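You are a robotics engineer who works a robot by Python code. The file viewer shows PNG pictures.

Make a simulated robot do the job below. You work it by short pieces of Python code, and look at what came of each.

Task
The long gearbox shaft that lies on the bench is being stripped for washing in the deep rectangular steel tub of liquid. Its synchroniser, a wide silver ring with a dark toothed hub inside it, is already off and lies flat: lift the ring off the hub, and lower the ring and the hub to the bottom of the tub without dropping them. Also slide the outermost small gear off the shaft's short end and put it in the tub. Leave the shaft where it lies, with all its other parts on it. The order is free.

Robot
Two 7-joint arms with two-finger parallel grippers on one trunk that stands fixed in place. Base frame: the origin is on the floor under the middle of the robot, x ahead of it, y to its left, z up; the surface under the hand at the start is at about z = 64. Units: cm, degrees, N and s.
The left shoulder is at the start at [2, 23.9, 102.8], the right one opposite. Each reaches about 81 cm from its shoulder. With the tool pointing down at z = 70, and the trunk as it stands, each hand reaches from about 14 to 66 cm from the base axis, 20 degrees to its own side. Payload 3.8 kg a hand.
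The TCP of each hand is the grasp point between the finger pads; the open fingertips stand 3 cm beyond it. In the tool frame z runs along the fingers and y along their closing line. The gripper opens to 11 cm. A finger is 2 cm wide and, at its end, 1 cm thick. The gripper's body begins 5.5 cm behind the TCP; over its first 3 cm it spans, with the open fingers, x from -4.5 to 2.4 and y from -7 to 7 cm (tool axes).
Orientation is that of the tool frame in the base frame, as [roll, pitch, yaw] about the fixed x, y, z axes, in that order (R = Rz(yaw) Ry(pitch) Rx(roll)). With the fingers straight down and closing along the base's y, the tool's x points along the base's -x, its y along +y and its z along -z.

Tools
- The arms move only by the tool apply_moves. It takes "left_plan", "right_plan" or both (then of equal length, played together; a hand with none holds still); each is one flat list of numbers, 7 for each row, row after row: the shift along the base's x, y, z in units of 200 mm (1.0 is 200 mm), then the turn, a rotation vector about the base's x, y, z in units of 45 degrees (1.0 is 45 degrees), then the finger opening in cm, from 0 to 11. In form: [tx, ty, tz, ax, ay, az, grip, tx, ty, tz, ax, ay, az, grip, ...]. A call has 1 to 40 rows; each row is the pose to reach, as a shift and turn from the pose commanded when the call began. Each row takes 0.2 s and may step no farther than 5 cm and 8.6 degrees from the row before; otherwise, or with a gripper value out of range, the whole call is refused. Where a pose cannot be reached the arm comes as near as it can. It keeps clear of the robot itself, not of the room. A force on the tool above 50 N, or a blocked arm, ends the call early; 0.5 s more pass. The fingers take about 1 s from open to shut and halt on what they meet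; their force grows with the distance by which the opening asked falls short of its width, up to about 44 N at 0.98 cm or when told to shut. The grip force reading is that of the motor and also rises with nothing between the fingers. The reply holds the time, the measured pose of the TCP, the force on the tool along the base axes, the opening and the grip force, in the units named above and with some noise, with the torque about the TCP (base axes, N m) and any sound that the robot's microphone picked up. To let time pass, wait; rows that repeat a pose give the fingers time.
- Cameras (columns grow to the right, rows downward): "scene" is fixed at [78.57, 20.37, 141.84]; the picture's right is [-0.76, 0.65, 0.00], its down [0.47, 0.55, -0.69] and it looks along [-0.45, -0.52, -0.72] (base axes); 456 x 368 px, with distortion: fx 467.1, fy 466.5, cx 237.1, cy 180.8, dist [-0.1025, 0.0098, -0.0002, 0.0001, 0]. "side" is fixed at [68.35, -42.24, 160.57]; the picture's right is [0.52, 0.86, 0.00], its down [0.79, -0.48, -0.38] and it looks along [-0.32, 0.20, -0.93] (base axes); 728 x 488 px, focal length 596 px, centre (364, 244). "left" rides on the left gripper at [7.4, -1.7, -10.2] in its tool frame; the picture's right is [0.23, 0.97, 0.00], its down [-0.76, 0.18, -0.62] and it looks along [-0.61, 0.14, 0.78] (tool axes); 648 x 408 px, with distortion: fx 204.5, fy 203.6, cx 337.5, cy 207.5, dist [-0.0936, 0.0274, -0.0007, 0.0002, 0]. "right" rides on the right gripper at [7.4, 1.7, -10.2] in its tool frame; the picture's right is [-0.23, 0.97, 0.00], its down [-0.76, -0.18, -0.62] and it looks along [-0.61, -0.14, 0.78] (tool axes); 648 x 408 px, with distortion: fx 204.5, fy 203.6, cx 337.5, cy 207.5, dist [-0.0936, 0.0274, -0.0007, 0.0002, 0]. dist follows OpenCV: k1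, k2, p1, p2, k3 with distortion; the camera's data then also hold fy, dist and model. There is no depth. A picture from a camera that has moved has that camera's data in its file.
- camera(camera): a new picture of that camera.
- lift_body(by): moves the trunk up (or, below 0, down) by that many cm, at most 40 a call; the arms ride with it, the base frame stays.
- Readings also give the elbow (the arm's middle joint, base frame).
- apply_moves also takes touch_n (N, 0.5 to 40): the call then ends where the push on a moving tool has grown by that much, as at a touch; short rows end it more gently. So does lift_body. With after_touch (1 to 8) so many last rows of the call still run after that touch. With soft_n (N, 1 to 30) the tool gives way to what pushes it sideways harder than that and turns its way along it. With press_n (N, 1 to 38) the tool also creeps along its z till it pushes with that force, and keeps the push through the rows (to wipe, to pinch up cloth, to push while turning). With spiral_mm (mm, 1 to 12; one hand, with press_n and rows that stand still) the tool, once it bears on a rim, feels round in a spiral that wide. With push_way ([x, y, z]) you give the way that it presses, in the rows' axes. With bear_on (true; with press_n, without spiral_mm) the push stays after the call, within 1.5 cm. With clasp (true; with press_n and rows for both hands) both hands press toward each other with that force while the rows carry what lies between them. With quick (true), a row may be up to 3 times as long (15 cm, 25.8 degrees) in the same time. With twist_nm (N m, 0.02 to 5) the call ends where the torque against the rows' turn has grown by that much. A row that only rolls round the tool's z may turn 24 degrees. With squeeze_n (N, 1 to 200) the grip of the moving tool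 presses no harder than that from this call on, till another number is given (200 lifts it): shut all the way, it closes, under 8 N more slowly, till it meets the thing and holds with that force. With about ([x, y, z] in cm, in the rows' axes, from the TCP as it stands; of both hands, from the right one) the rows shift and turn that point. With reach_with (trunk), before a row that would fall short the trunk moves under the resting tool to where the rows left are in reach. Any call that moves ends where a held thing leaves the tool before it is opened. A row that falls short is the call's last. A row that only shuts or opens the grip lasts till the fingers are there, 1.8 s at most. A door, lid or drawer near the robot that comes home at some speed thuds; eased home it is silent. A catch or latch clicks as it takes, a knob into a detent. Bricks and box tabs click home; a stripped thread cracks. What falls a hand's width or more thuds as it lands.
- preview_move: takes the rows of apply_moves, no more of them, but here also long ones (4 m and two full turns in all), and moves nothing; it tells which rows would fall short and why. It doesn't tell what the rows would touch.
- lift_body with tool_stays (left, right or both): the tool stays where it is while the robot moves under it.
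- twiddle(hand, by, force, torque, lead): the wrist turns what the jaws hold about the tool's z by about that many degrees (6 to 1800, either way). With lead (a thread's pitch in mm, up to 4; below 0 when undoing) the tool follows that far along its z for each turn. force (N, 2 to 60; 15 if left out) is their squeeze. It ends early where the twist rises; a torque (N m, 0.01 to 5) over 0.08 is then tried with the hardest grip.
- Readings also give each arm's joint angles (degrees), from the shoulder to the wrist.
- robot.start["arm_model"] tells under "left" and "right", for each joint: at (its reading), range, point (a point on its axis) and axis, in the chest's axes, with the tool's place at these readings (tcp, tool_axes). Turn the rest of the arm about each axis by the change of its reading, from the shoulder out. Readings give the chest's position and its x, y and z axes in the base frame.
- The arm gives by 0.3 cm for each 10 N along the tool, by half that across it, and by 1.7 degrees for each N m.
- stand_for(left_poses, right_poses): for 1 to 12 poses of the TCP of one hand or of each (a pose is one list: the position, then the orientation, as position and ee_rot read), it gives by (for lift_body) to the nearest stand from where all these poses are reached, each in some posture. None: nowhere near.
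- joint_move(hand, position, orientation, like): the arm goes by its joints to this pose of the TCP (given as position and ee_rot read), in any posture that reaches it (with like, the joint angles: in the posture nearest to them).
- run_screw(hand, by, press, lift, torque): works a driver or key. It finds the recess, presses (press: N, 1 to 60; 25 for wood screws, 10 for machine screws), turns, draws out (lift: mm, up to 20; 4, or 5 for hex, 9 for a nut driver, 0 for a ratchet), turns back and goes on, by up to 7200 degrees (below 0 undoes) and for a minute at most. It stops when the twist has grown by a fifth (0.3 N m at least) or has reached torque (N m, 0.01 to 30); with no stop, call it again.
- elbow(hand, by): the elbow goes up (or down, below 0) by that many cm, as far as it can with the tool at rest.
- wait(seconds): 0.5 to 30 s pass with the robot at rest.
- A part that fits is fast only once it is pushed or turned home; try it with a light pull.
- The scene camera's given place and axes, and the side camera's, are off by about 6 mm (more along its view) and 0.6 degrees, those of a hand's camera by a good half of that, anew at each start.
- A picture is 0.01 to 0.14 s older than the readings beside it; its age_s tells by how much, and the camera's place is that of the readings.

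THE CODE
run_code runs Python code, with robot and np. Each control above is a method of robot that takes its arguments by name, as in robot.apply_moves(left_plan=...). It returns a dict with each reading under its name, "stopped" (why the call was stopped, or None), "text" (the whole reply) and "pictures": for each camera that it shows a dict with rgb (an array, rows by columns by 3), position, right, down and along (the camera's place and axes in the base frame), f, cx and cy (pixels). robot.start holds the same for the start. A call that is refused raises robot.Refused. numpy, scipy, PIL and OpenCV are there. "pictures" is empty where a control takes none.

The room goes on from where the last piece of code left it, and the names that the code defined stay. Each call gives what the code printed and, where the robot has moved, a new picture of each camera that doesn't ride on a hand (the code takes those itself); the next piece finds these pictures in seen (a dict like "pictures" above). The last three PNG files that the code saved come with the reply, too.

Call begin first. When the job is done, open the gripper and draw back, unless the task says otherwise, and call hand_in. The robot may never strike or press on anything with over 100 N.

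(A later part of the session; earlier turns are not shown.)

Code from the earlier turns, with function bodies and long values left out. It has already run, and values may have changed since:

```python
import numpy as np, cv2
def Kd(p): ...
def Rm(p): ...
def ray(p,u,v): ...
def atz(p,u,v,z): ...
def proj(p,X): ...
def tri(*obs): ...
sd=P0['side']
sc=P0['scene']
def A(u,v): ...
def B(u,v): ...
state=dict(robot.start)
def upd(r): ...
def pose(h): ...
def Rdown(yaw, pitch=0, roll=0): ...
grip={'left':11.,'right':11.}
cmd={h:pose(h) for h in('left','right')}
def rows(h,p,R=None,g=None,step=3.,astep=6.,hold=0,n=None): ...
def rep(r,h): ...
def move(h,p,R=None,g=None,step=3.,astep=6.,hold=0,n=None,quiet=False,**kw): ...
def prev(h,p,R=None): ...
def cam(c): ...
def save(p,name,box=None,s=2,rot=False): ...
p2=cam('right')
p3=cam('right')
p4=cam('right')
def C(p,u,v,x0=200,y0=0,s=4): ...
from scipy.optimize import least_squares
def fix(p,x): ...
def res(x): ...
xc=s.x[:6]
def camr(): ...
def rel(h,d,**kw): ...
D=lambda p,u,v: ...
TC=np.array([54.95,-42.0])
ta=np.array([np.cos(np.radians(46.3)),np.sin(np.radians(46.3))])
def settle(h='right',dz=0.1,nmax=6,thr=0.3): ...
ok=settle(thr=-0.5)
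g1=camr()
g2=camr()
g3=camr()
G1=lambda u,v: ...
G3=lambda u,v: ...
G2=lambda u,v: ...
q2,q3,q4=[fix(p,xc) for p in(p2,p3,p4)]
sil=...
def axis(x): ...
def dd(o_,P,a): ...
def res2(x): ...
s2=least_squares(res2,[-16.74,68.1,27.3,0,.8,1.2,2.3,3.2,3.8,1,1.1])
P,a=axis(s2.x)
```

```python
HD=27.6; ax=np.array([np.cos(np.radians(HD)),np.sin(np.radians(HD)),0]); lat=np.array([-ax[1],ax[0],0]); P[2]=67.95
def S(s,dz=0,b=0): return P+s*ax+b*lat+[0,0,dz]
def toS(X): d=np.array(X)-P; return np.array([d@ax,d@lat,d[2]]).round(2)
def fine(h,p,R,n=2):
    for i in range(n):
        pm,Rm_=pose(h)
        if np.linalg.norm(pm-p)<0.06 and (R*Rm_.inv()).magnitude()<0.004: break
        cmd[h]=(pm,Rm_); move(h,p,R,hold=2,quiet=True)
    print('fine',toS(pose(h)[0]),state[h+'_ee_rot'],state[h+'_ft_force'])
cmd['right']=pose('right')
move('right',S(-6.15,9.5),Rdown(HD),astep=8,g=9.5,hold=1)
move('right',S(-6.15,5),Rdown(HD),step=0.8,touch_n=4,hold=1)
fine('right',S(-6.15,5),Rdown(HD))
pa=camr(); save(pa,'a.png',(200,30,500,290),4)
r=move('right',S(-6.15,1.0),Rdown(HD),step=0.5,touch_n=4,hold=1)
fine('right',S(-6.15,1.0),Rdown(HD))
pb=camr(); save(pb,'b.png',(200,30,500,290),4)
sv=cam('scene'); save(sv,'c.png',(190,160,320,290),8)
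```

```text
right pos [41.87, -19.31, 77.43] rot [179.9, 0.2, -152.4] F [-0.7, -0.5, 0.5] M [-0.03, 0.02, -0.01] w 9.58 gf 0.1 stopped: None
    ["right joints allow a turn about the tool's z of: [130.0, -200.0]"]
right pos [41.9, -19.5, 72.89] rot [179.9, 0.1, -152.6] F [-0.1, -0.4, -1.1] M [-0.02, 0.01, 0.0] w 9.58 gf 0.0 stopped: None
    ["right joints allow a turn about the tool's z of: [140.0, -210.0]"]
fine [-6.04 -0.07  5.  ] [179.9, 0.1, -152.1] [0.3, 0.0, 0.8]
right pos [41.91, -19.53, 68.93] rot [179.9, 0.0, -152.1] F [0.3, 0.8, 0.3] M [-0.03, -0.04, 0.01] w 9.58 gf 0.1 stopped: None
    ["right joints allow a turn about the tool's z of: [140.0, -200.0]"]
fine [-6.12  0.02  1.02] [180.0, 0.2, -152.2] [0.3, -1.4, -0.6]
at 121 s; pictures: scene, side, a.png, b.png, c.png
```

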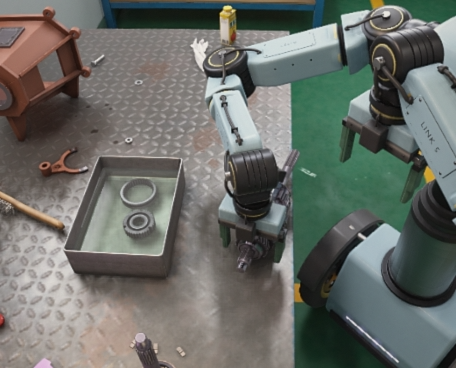

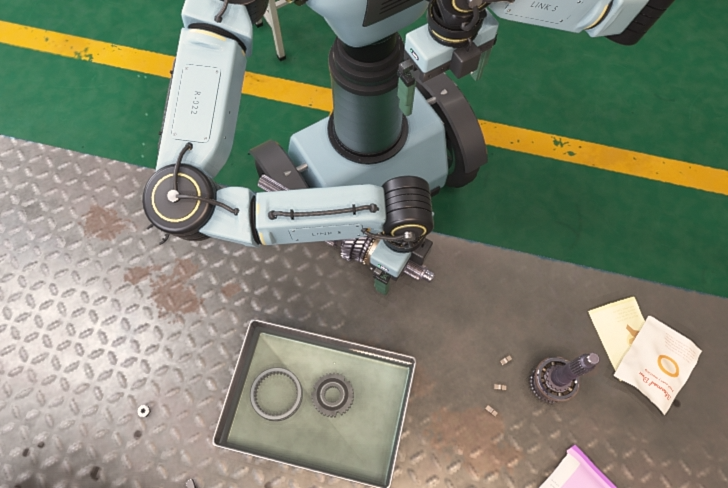

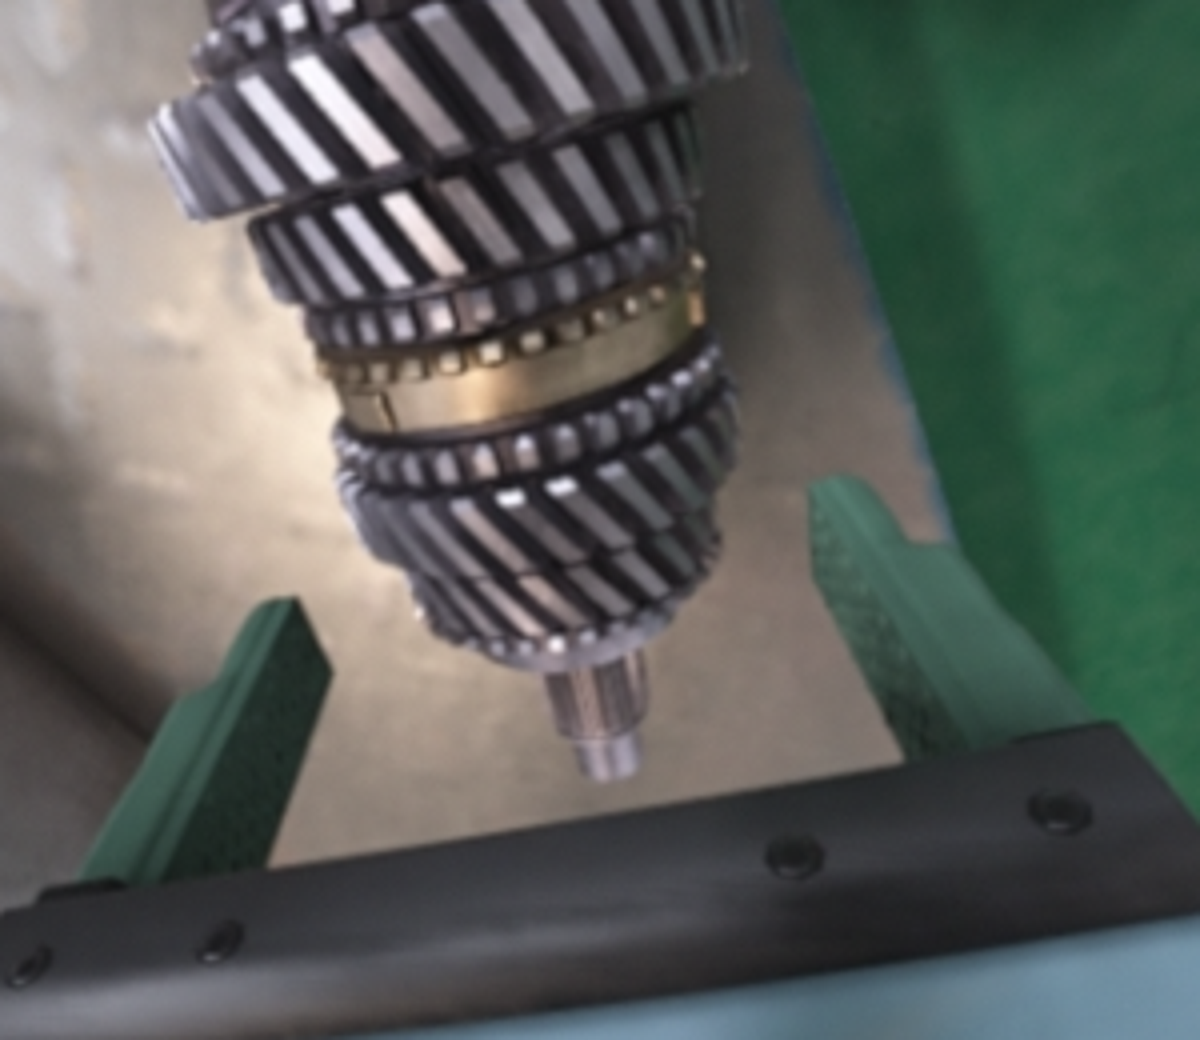

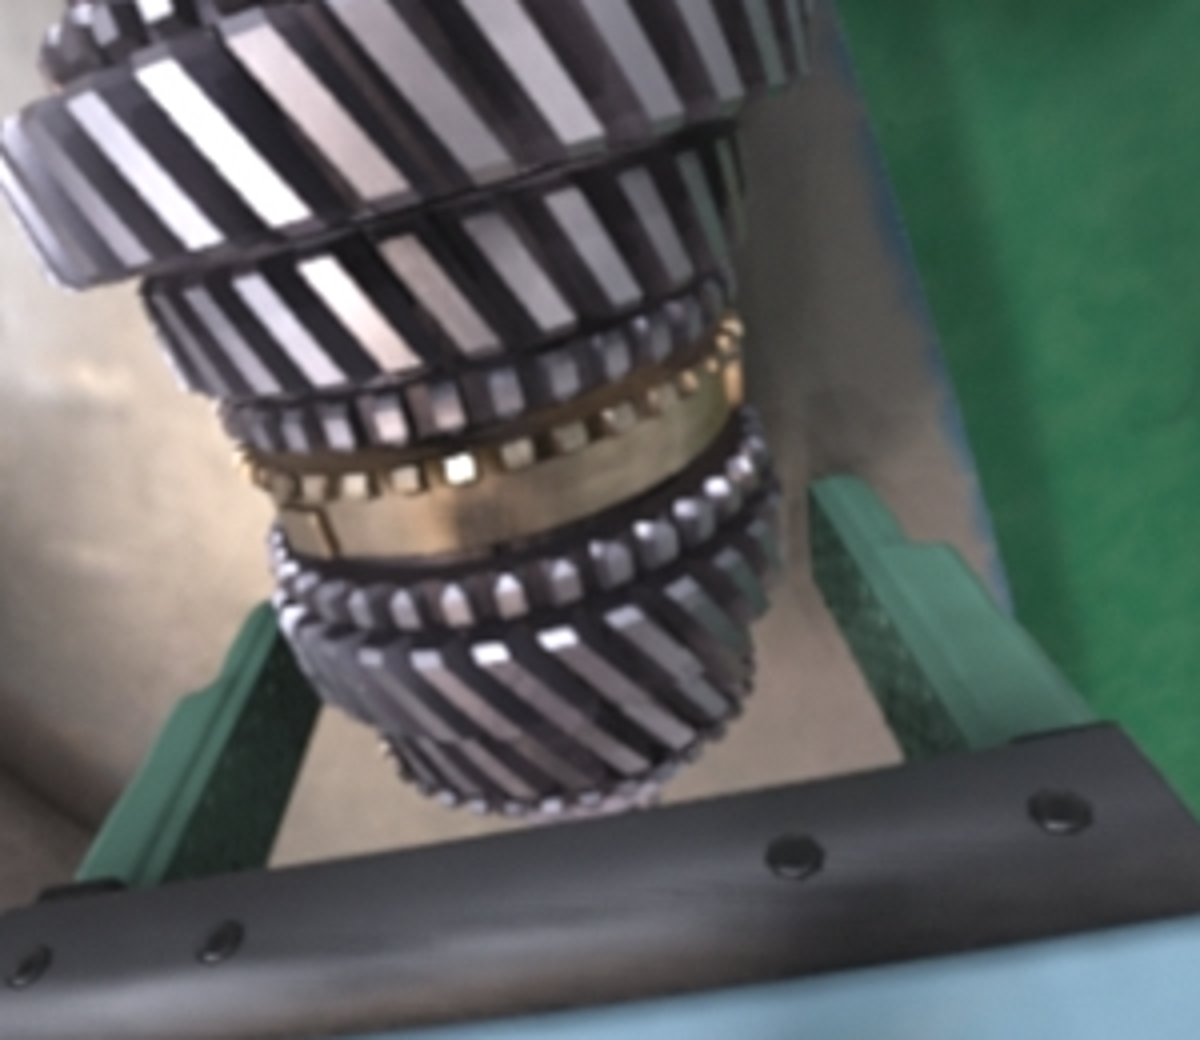

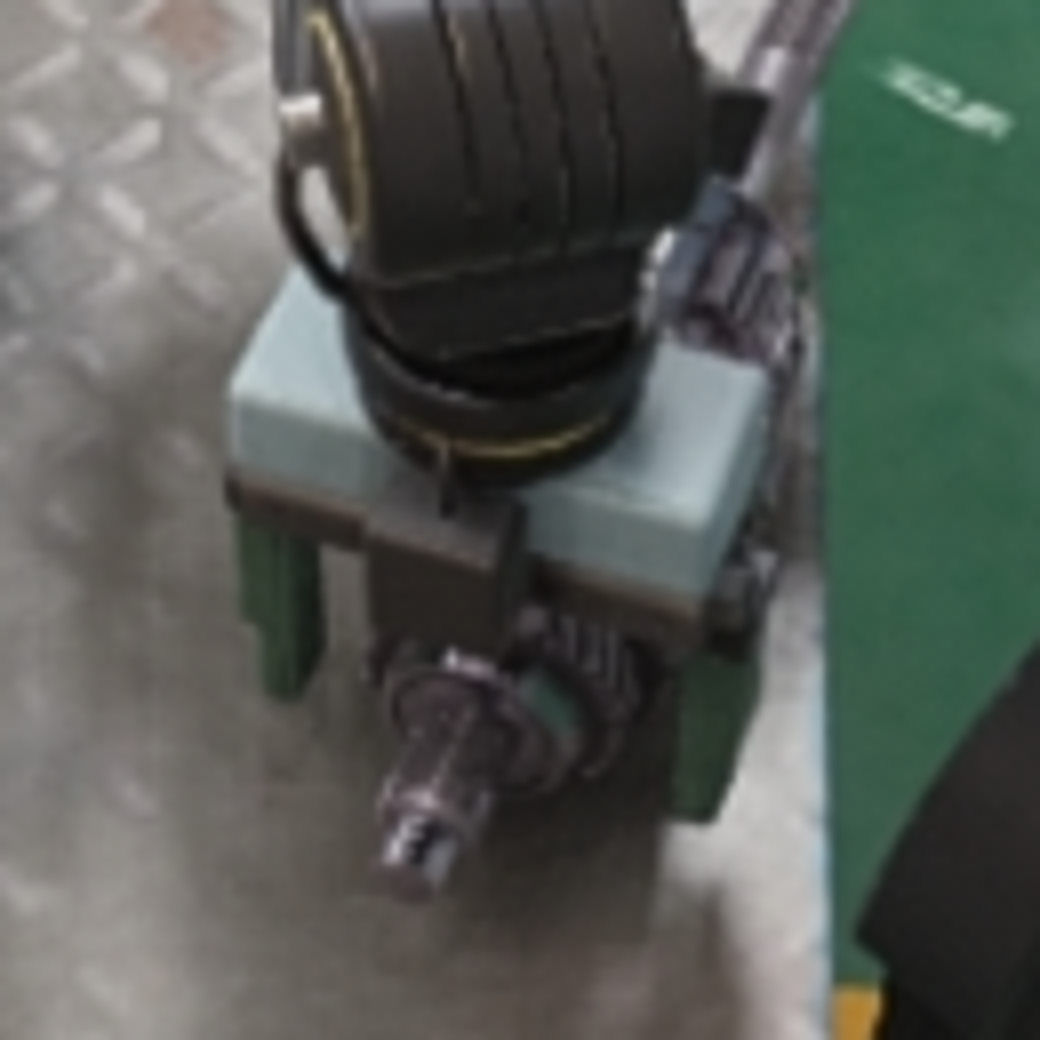

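```python
for g in(8.0,7.3,6.8):
    r=rel('right',[0,0,0],g=g,hold=3,squeeze_n=7)
    if r['right_grasp_force']>3 or np.linalg.norm(r['right_ft_force'])>4: break
else:
    r=rel('right',[0,0,0],g=0,hold=6,squeeze_n=7)
pb=camr(); save(pb,'b.png',(200,30,500,290),4)
```

```text
right pos [41.86, -19.68, 69.11] rot [180.0, 0.1, -152.2] F [0.6, -0.6, -0.6] M [-0.01, 0.0, 0.0] w 8.01 gf 0.2 stopped: None
    ["right joints allow a turn about the tool's z of: [140.0, -210.0]"]
right pos [41.86, -19.68, 69.11] rot [180.0, 0.1, -152.2] F [0.1, 0.2, 0.5] M [0.01, 0.0, 0.01] w 7.42 gf 0.1 stopped: None
    ["right joints allow a turn about the tool's z of: [140.0, -210.0]"]
right pos [41.86, -19.68, 69.11] rot [180.0, 0.1, -152.2] F [-0.3, -0.2, 0.1] M [0.01, 0.0, 0.03] w 6.85 gf 0.0 stopped: None
    ["right joints allow a turn about the tool's z of: [140.0, -210.0]"]
right pos [41.86, -19.66, 69.11] rot [180.0, 0.1, -152.2] F [-0.2, 1.1, 0.7] M [0.02, 0.03, -0.03] w 6.55 gf 6.2 stopped: None
    ["right joints allow a turn about the tool's z of: [140.0, -210.0]"]
at 128 s; pictures: scene, side, b.png
```

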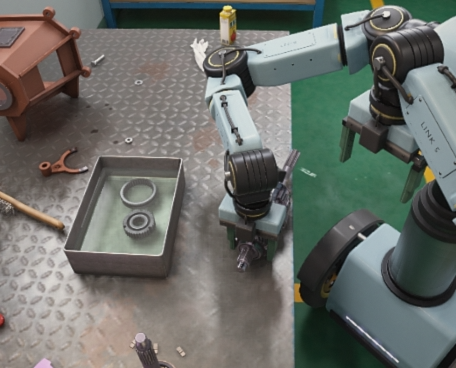

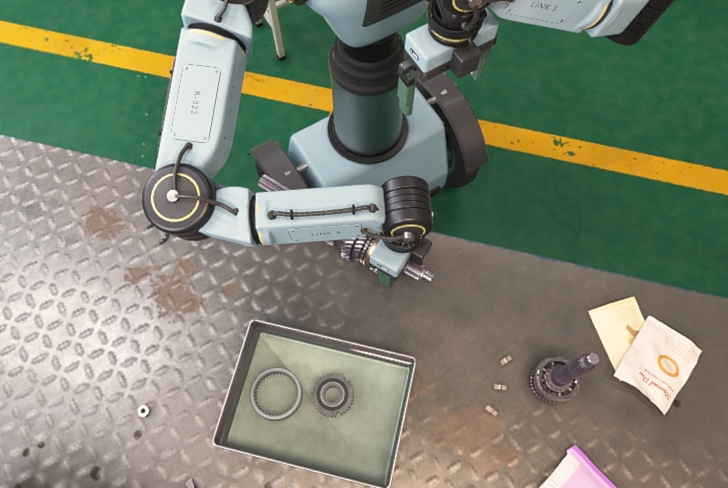

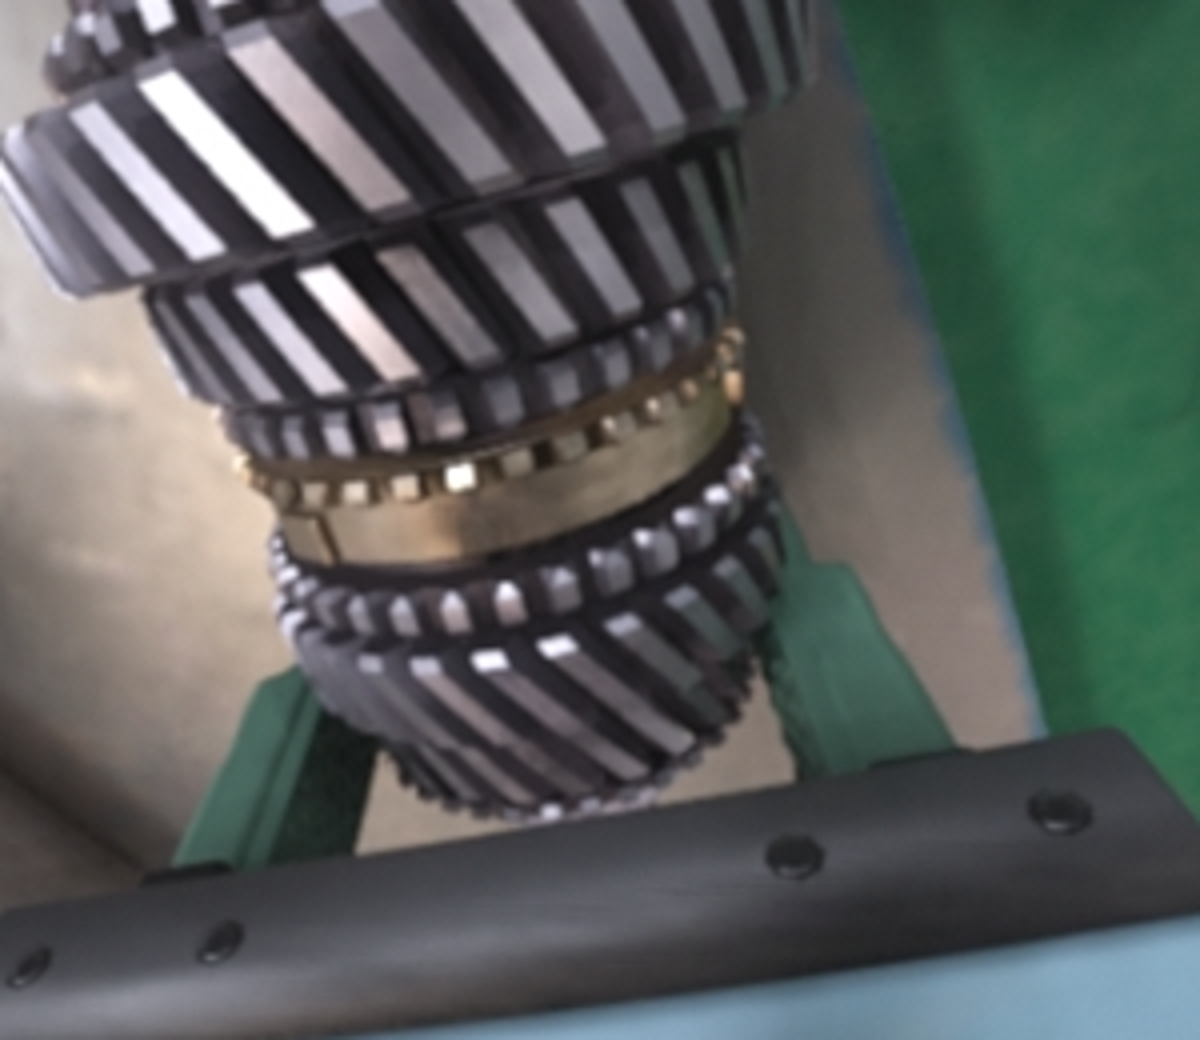

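```python
def FS(r):
    F=np.array(r['right_ft_force']);M=np.array(r['right_moment'])
    print('  S',toS(r['right_position']),'F ax/lat/z',np.round([F@ax,F@lat,F[2]],1),'M',np.round([M@ax,M@lat,M[2]],2),'w',r['right_width'],r['right_grasp_force'],r['stopped'])
r=rel('right',[0,0,0],g=0,hold=5,squeeze_n=30,quiet=True);FS(r)
ref=camr()
r=rel('right',ax*1.0,step=0.1,hold=3,touch_n=8,quiet=True);FS(r)
pb=camr(); save(pb,'b.png',(200,30,500,290),4)
```

```text
S [-6.2  -0.17  1.16] F ax/lat/z [-0.  -0.4  0.7] M [ 0.01  0.04 -0.02] w 6.56 26.5 None
  S [-5.24 -0.04  0.94] F ax/lat/z [-0.8  0.3  0.3] M [0.03 0.01 0.  ] w 6.56 26.9 None
at 132 s; pictures: scene, side, b.png
```

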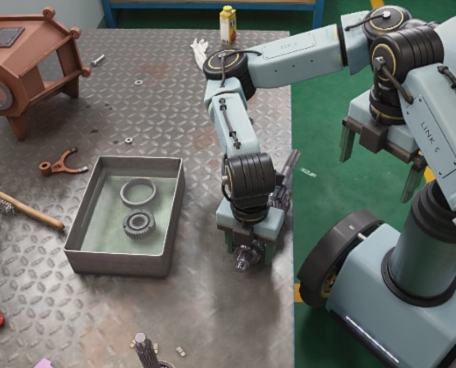

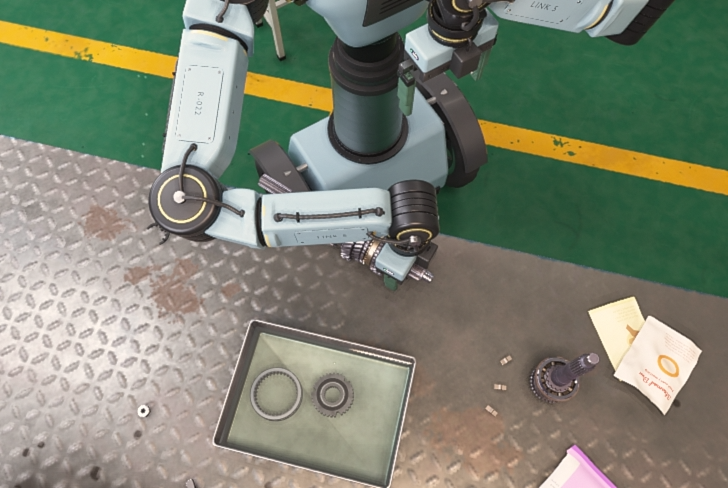

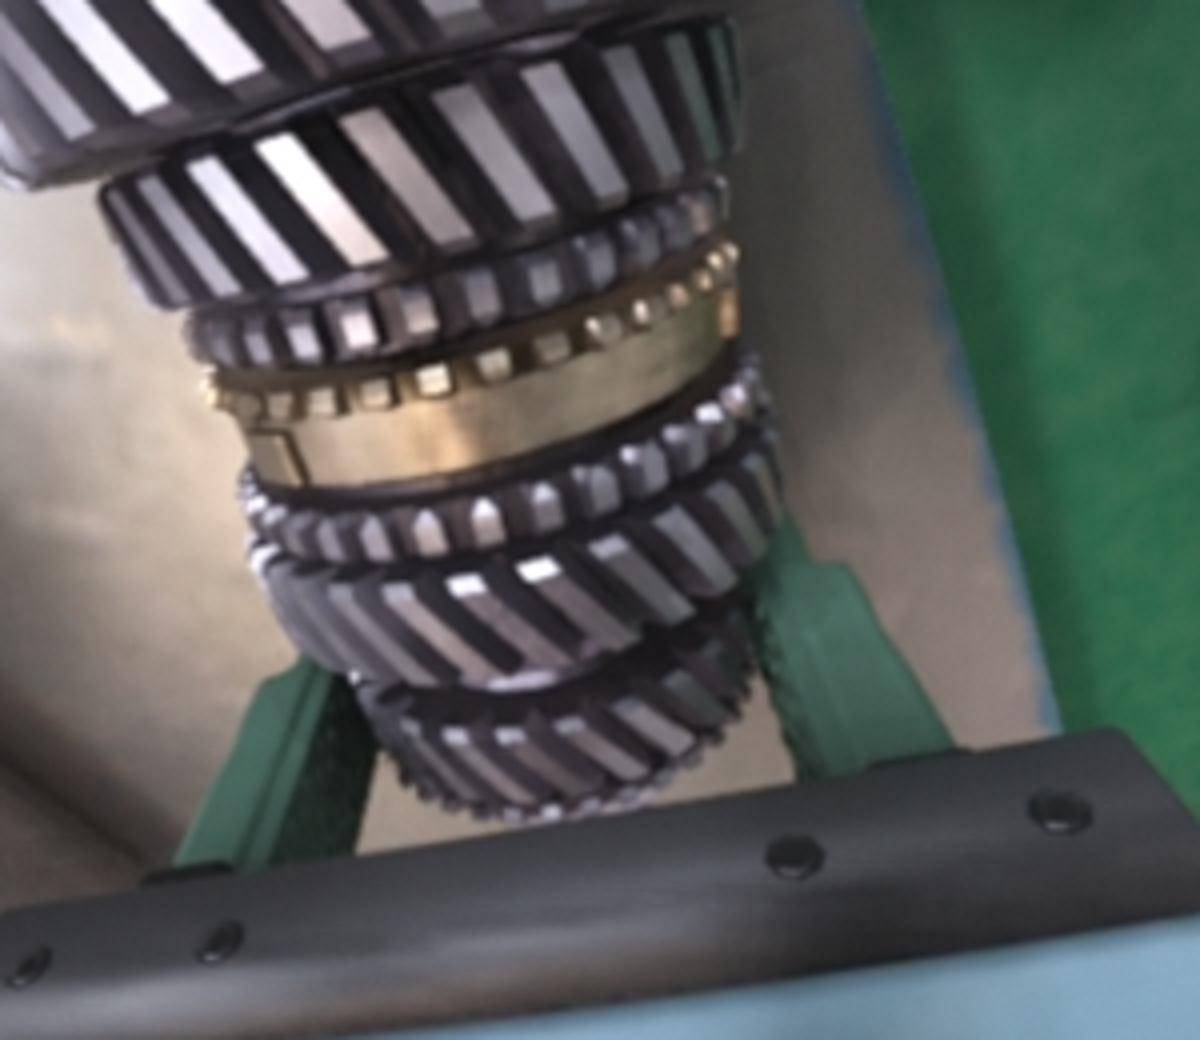

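```python
for i in range(6):
    r=rel('right',ax*1.0,step=0.15,hold=3,touch_n=6,quiet=True);FS(r)
    F=np.array(r['right_ft_force'])
    if r['stopped'] or abs(F@lat)>4 or F[2]>3.5 or F[2]<-7: break
pb=camr(); save(pb,'b.png',(200,30,500,290),4)
```

```text
S [-4.34  0.08  1.07] F ax/lat/z [ 0.  -0.6 -0.4] M [-0.    0.01  0.  ] w 6.56 26.2 None
  S [-3.3  -0.04  0.98] F ax/lat/z [-0.4 -0.3  1.3] M [-0.    0.06  0.  ] w 6.56 25.9 None
  S [-2.36 -0.    1.12] F ax/lat/z [-0.8  0.8 -0.1] M [-0.01 -0.02  0.  ] w 6.56 25.6 None
  S [-1.33 -0.01  1.09] F ax/lat/z [-0.4  0.8 -0.5] M [-0.    0.04 -0.01] w 6.56 25.9 None
  S [-0.37  0.05  1.1 ] F ax/lat/z [-0.7 -0.1  0.6] M [0.02 0.04 0.  ] w 6.56 26.2 None
  S [ 0.7  -0.07  1.01] F ax/lat/z [-0.1  0.7  0.2] M [0.   0.   0.04] w 6.56 26.1 None
at 146 s; pictures: scene, side, b.png
```

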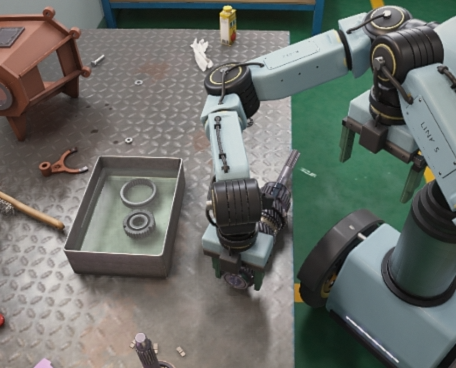

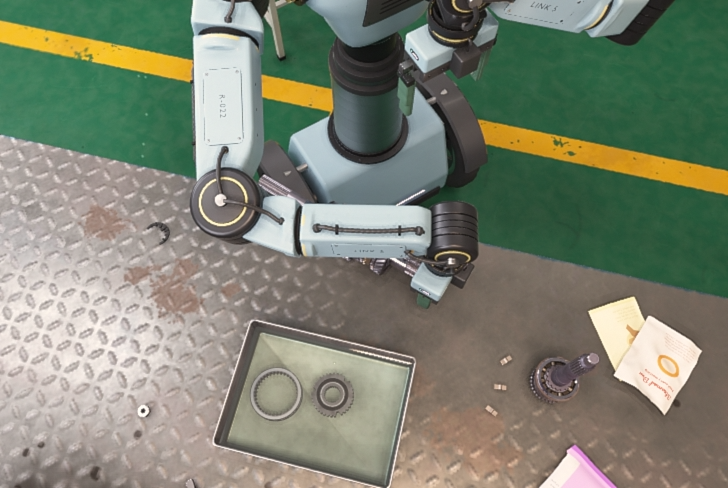

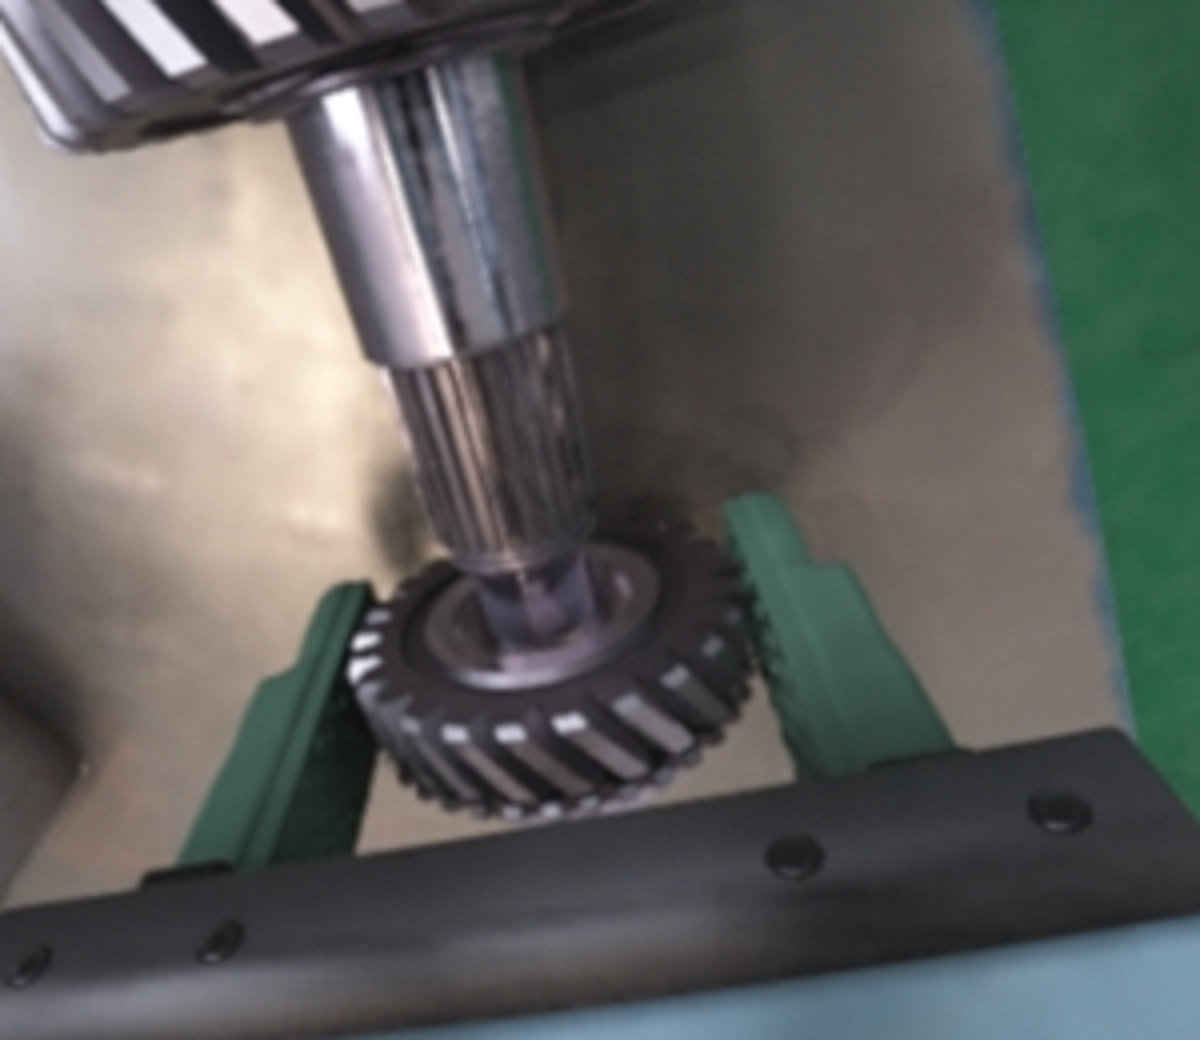

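```python
for d in(1.0,1.0,2.5):
    r=rel('right',ax*d,step=0.2,hold=4,touch_n=6,quiet=True);FS(r)
    if r['stopped']: break
pb=camr(); save(pb,'b.png',(200,30,500,290),4)
sv=cam('scene'); save(sv,'c.png',(170,180,310,320),7)
```

```text
S [ 1.87 -0.03  1.06] F ax/lat/z [-0.7 -0.4 -0.2] M [ 0.01  0.02 -0.02] w 6.56 26.0 None
  S [2.72 0.01 1.11] F ax/lat/z [-0.7  0.9 -0.4] M [-0.04  0.01 -0.01] w 6.56 26.3 None
  S [5.34 0.   1.08] F ax/lat/z [-1.   1.2  0.1] M [0.04 0.   0.  ] w 6.56 25.9 None
at 154 s; pictures: scene, side, b.png, c.png
```

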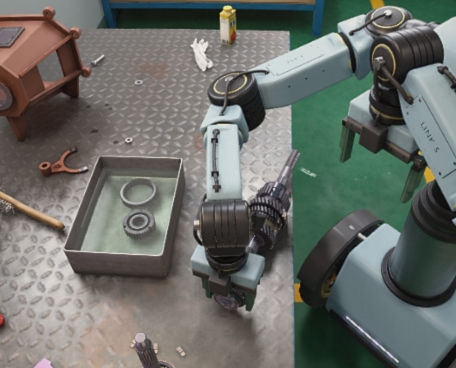

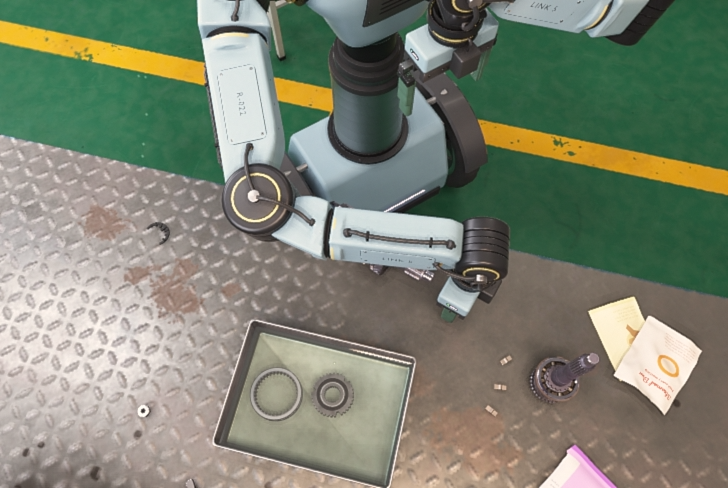

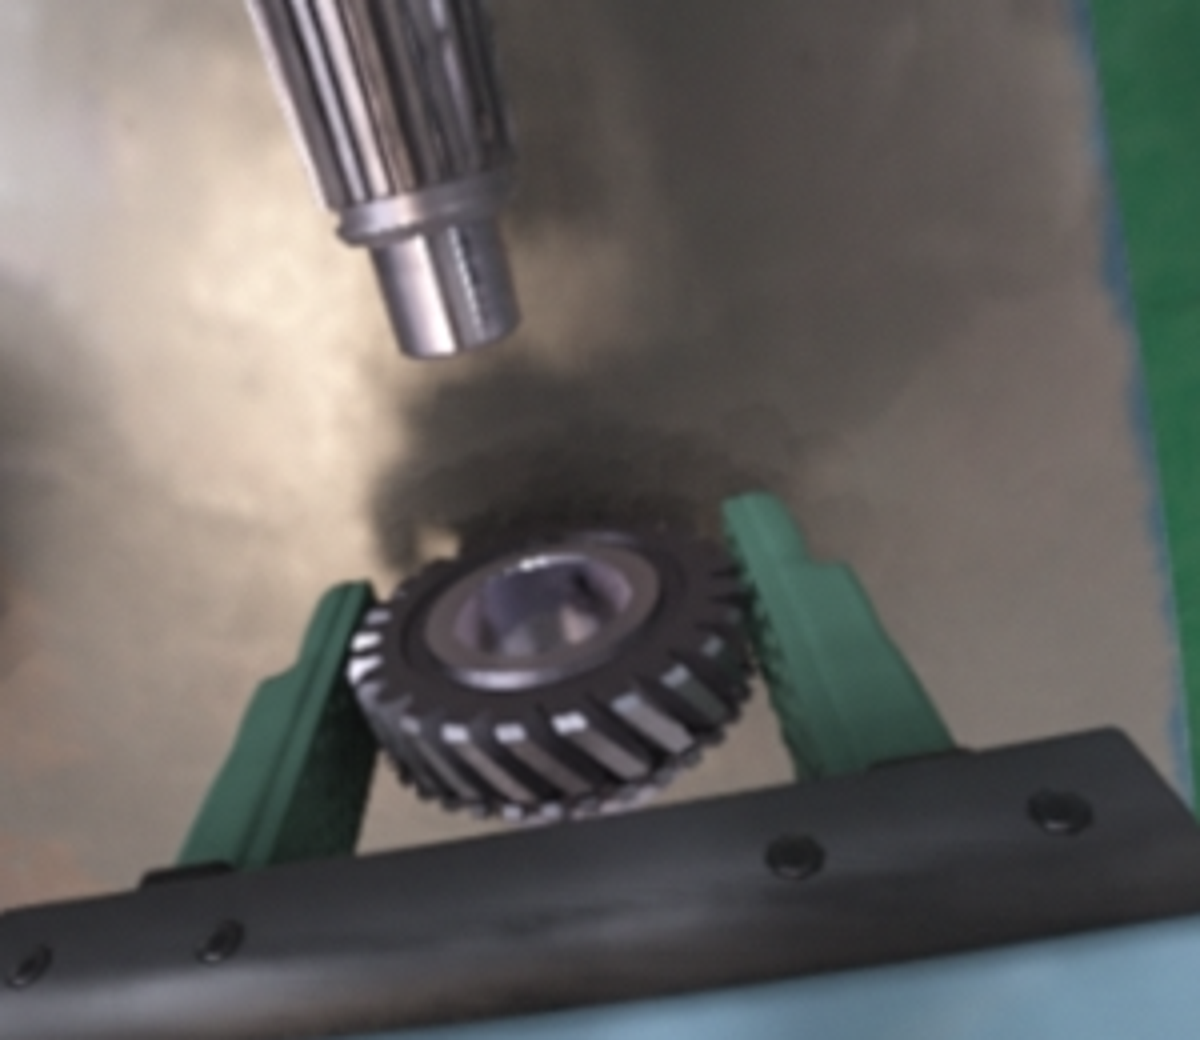

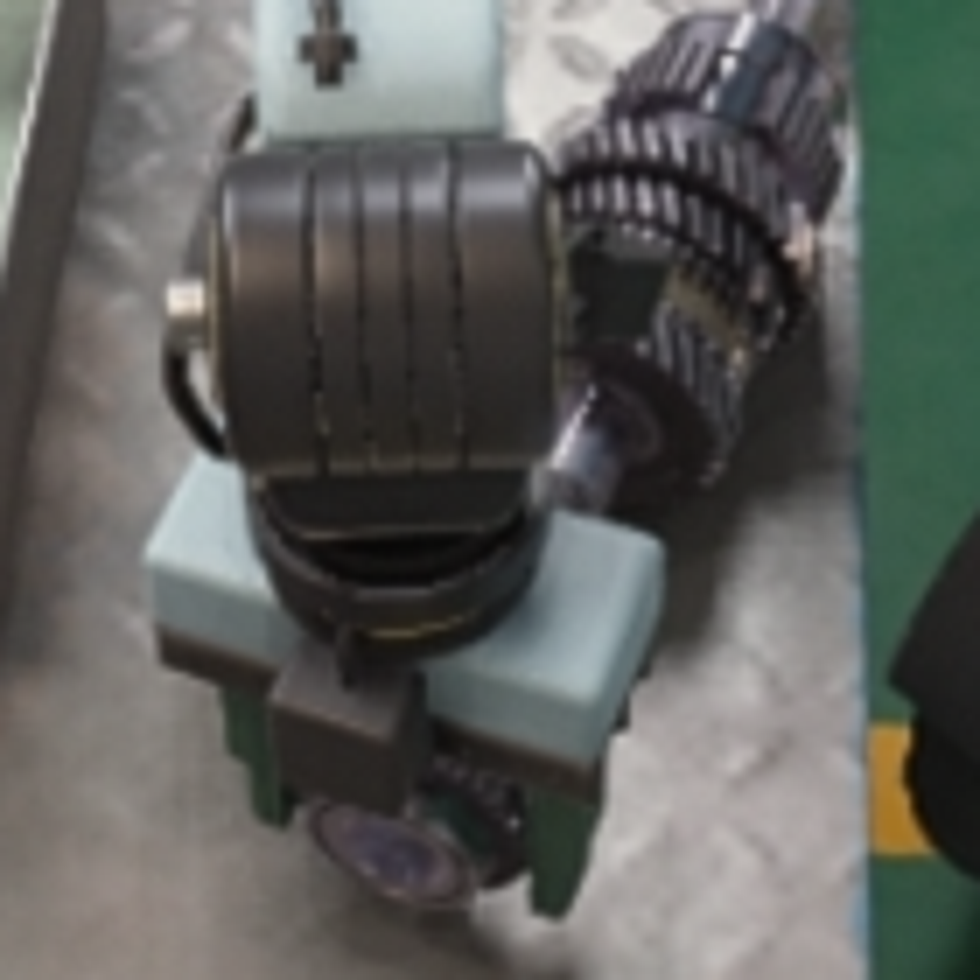

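```python
r=upd(robot.wait(seconds=2));print(r['text'])
r=rel('right',[0,0,0.5],step=0.08,hold=5,touch_n=7,quiet=True);FS(r)
r=upd(robot.wait(seconds=1.5));FS(r)
pb=camr(); save(pb,'b.png',(200,30,500,290),4)
```

```text
time: 155.6
left_position: [28.67, -5.35, 91.43]
left_ee_rot: [-179.9, 0.0, 180.0]
left_ft_force: [0.4, 0.4, 0.5]
left_mean force: [0.08, -0.06, 0.0]
left_moment: [0.01, 0.01, 0.0]
left_width: 10.98
left_grasp_force: 0.0
left_joint angles: [90.7, -0.4, -63.8, 105.7, 98.4, -115.0, 108.1]
left_elbow: [34.14, 20.86, 97.27]
right_position: [52.01, -14.17, 69.03]
right_ee_rot: [180.0, 0.1, -152.2]
right_ft_force: [-0.3, -0.6, 0.2]
right_mean force: [0.05, 0.19, -0.23]
right_moment: [-0.03, 0.0, -0.03]
right_width: 6.56
right_grasp_force: 25.9
right_joint angles: [73.5, 26.5, -77.6, 79.7, 74.8, -92.0, 23.4]
right_elbow: [31.06, -35.54, 87.86]
trunk travel left (down, up): [-5.1, 51.9]
chest position: [0.06, 0.03, 95.66]
chest axes: [[1.0, 0.0, -0.0003], [0.0, 1.0, 0.0001], [0.0003, -0.0001, 1.0]]
  S [ 5.26 -0.1   1.58] F ax/lat/z [-0.3 -0.4 -3.9] M [-0.01  0.    0.01] w 6.56 25.9 None
  S [ 5.25 -0.1   1.58] F ax/lat/z [ 0.1  0.3 -4.4] M [ 0.04 -0.01 -0.02] w 6.56 25.9 None
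at 160 s; pictures: scene, side, b.png
```

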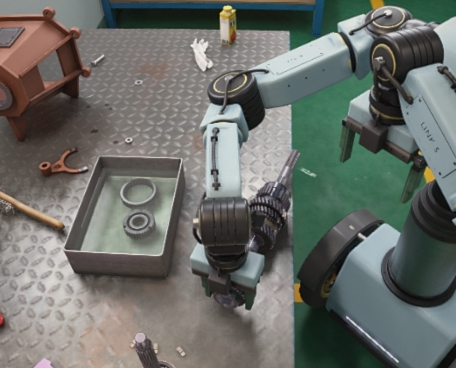

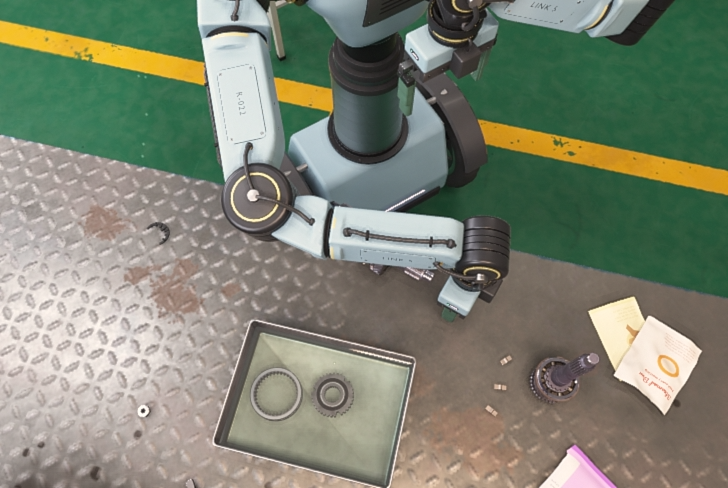

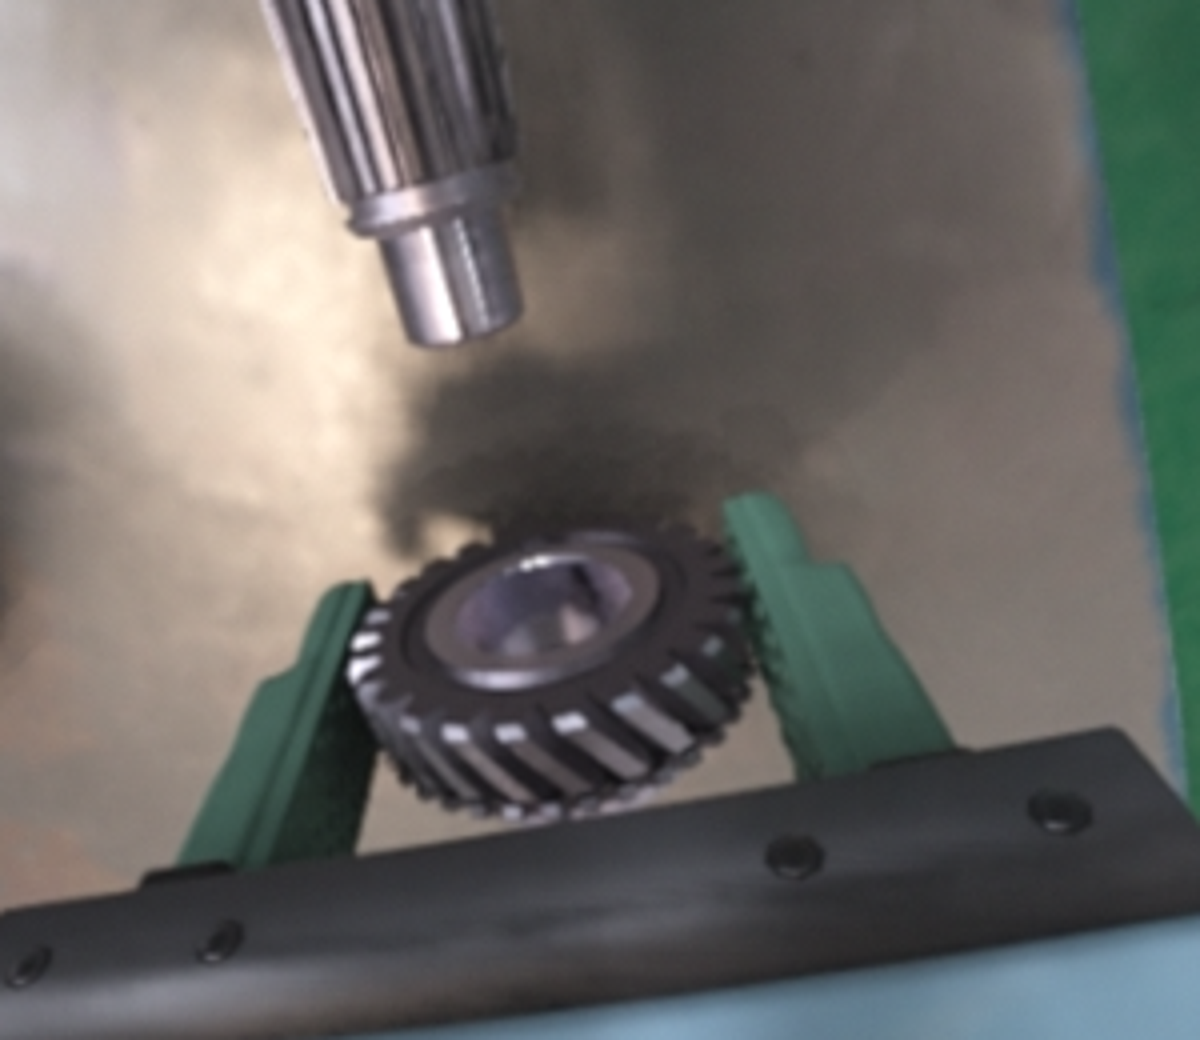

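```python
r=rel('right',[0,0,1.5],step=0.15,hold=4,touch_n=4,quiet=True);FS(r)
r=upd(robot.wait(seconds=1));print(r['right_mean force'])
if r['right_mean force'][2]>-5.5 and pose('right')[0][2]>70.5:
    r=rel('right',[0,0,9],step=0.8,hold=3,touch_n=5,quiet=True);FS(r)
pb=camr(); save(pb,'b.png',None,2)
```

```text
S [ 5.35 -0.02  3.08] F ax/lat/z [ 0.   0.4 -4.2] M [ 0.01  0.03 -0.01] w 6.56 26.2 None
[-0.19, -0.15, -3.85]
  S [ 5.22 -0.18 12.03] F ax/lat/z [ 0.7  0.7 -3.2] M [ 0.03  0.01 -0.01] w 6.56 25.9 None
at 169 s; pictures: scene, side, b.png
```

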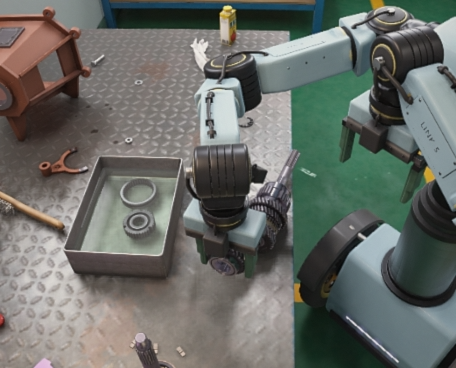

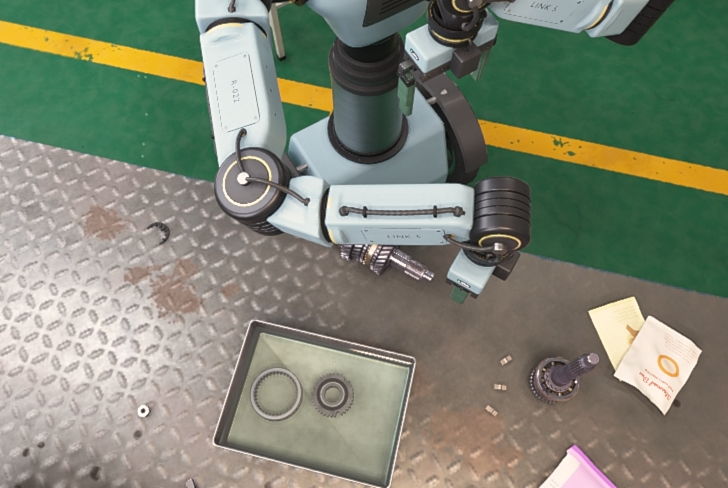

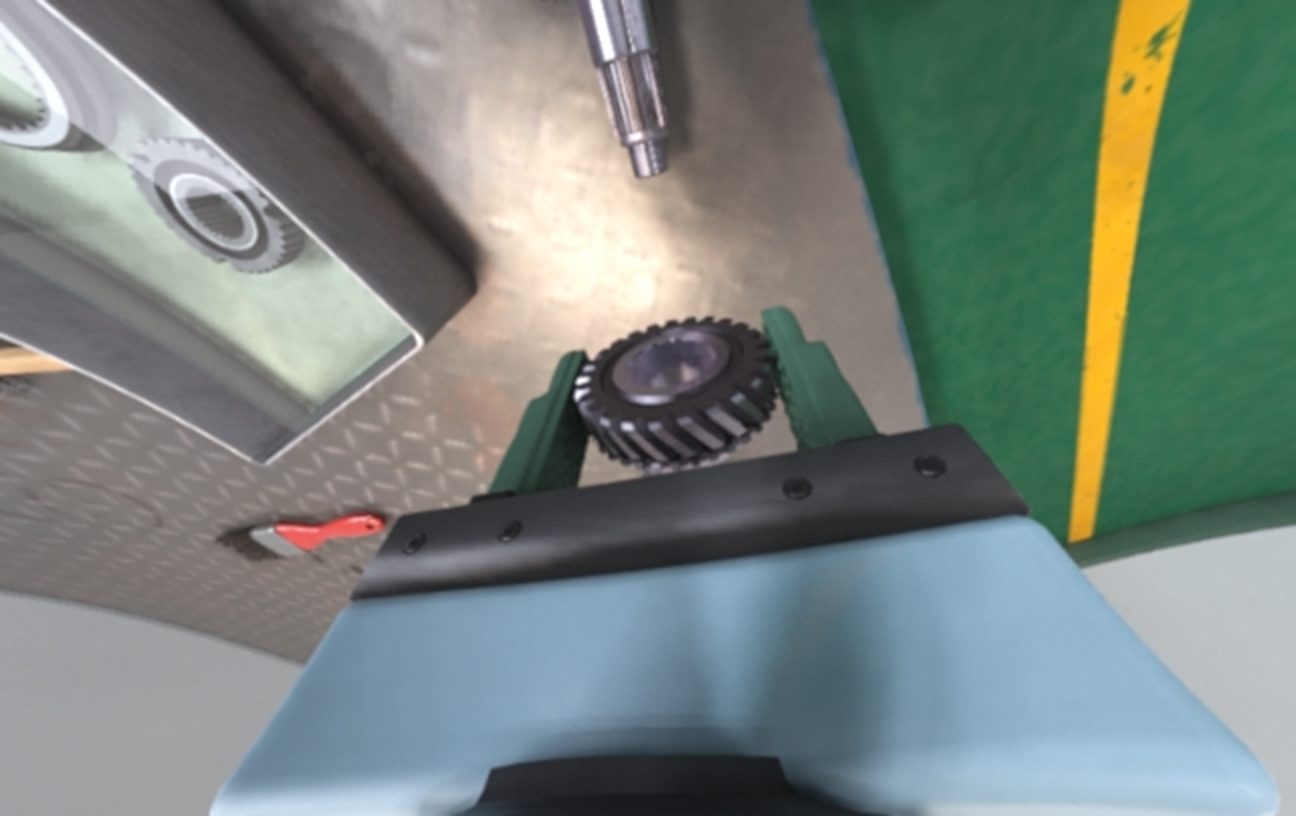

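```python
for n,uv,z in[('standing base',(556,380),65),('standing top',(592,360),77),('edge1',(480,243),63.85),('edge2',(728,296),63.85),('edge0',(200,180),63.85),('hub0',(455,329),66.1)]:
    print(n,atz(sd,*uv,z-1.5).round(1)+[.55,-.68,1.5])
print(tri((sd,592,360),(sc,140,339)))
def prevpath(h,wps):
    p0,R0=cmd[h];pl=[]
    for p,R in wps: pl+=list((np.array(p)-p0)/20)+list((R*R0.inv()).as_rotvec(degrees=True)/45)+[grip[h]]
    print(robot.preview_move(**{h+'_plan':[float(x) for x in pl]})['text'])
cmd['right']=pose('right')
GS=np.array([57.0,-16.5,67.15])
for H in(100,110,120):
    Rg=Rdown(H,-58);zt=Rg.apply([0,0,1])
    print(H,zt.round(2))
    prevpath('right',[(GS+[0,0,10],Rdown(H)),(GS+[0,0,1],Rdown(H)),(GS+[0,0,8],Rdown(H)),(GS+[0,0,8]-1.8*zt,Rdown(H,-30)),(GS+[0,0,8]-1.8*zt,Rg),(GS-1.8*zt,Rg),(GS+[0,0,14],Rg),(GS+[0,0,14],Rdown(H)),([*(TC+8.3*ta),80],Rdown(46)),([*(TC+7.3*ta),80],Rdown(46,32)),([*(TC+7.3*ta),67.5],Rdown(46,32))])
```

```text
standing base [71.25 -8.18 65.  ]
standing top [71.35 -6.38 77.  ]
edge1 [45.15 -4.38 63.9 ]
edge2 [75.25 26.32 63.9 ]
edge0 [  7.85 -41.58  63.9 ]
hub0 [ 56.05 -17.68  66.1 ]
(array([70.64, -8.71, 82.56]), [0.01, 0.01])
100 [ 0.15 -0.84 -0.53]
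every row is in reach
110 [ 0.29 -0.8  -0.53]
every row is in reach
120 [ 0.42 -0.73 -0.53]
every row is in reach
at 169 s; pictures: scene, side
```

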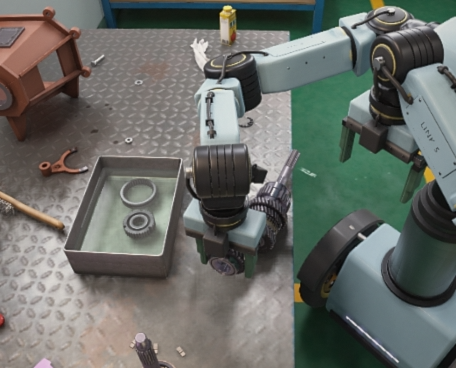

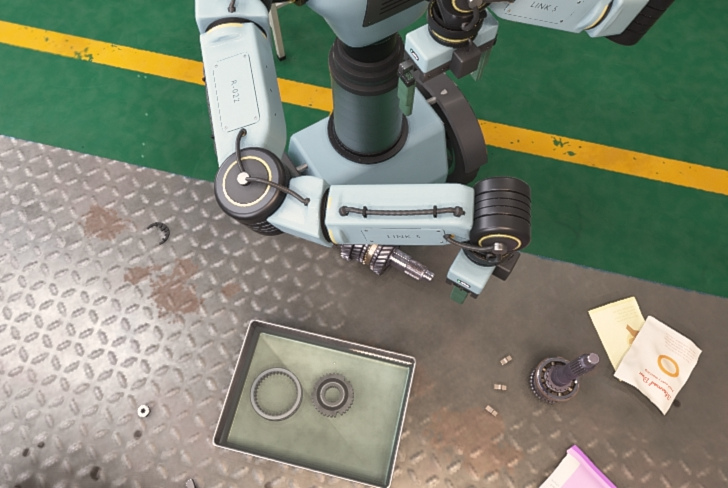

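```python
cmd['left']=pose('left')
prev('left',[27,10,90])
move('left',[27,10,90],step=2)
H=110; GS=np.array([56.5,-16.5,67.15])
cmd['right']=pose('right')
move('right',[GS[0],GS[1],76],Rdown(H),astep=5,hold=2)
r=move('right',[GS[0],GS[1],69.6],Rdown(H),step=0.6,touch_n=4,hold=1)
if not r['stopped']:
    r=move('right',[GS[0],GS[1],67.6],Rdown(H),step=0.1,touch_n=3.5)
pb=camr(); save(pb,'b.png',None,2)
```

```text
every row is in reach
left pos [26.9, 9.88, 89.87] rot [-179.9, 0.0, 180.0] F [-1.1, -1.0, -0.7] M [0.0, -0.01, 0.02] w 10.98 gf 0.1 stopped: None
    ["left joints allow a turn about the tool's z of: [270.0, -120.0]"]
right pos [56.51, -16.47, 76.17] rot [-180.0, -0.2, -70.3] F [-1.0, -0.2, -4.4] M [0.01, -0.01, 0.02] w 6.56 gf 25.9 stopped: None
    ["right joints allow a turn about the tool's z of: [240.0, -100.0]"]
right pos [56.58, -16.36, 69.63] rot [-180.0, -0.3, -70.3] F [0.2, -0.1, -3.8] M [-0.03, -0.01, -0.02] w 6.56 gf 26.1 stopped: None
    ["right joints allow a turn about the tool's z of: [260.0, -100.0]"]
right pos [56.42, -16.22, 67.98] rot [-180.0, -0.2, -70.3] F [0.4, -0.5, -2.7] M [-0.04, -0.01, 0.02] w 6.56 gf 25.8 stopped: stopped in row 20 (right hand): the force on the tool changed by as much as was asked; the commanded pose now lies on the row's line, as far along as the tool got
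    ["right joints allow a turn about the tool's z of: [290.0, -100.0]", "stopped in row 20 (right hand): the force on the tool changed by as much as was asked; the commanded pose now lies on the row's line, as far along as the tool got"]
at 182 s; pictures: scene, side, b.png
```

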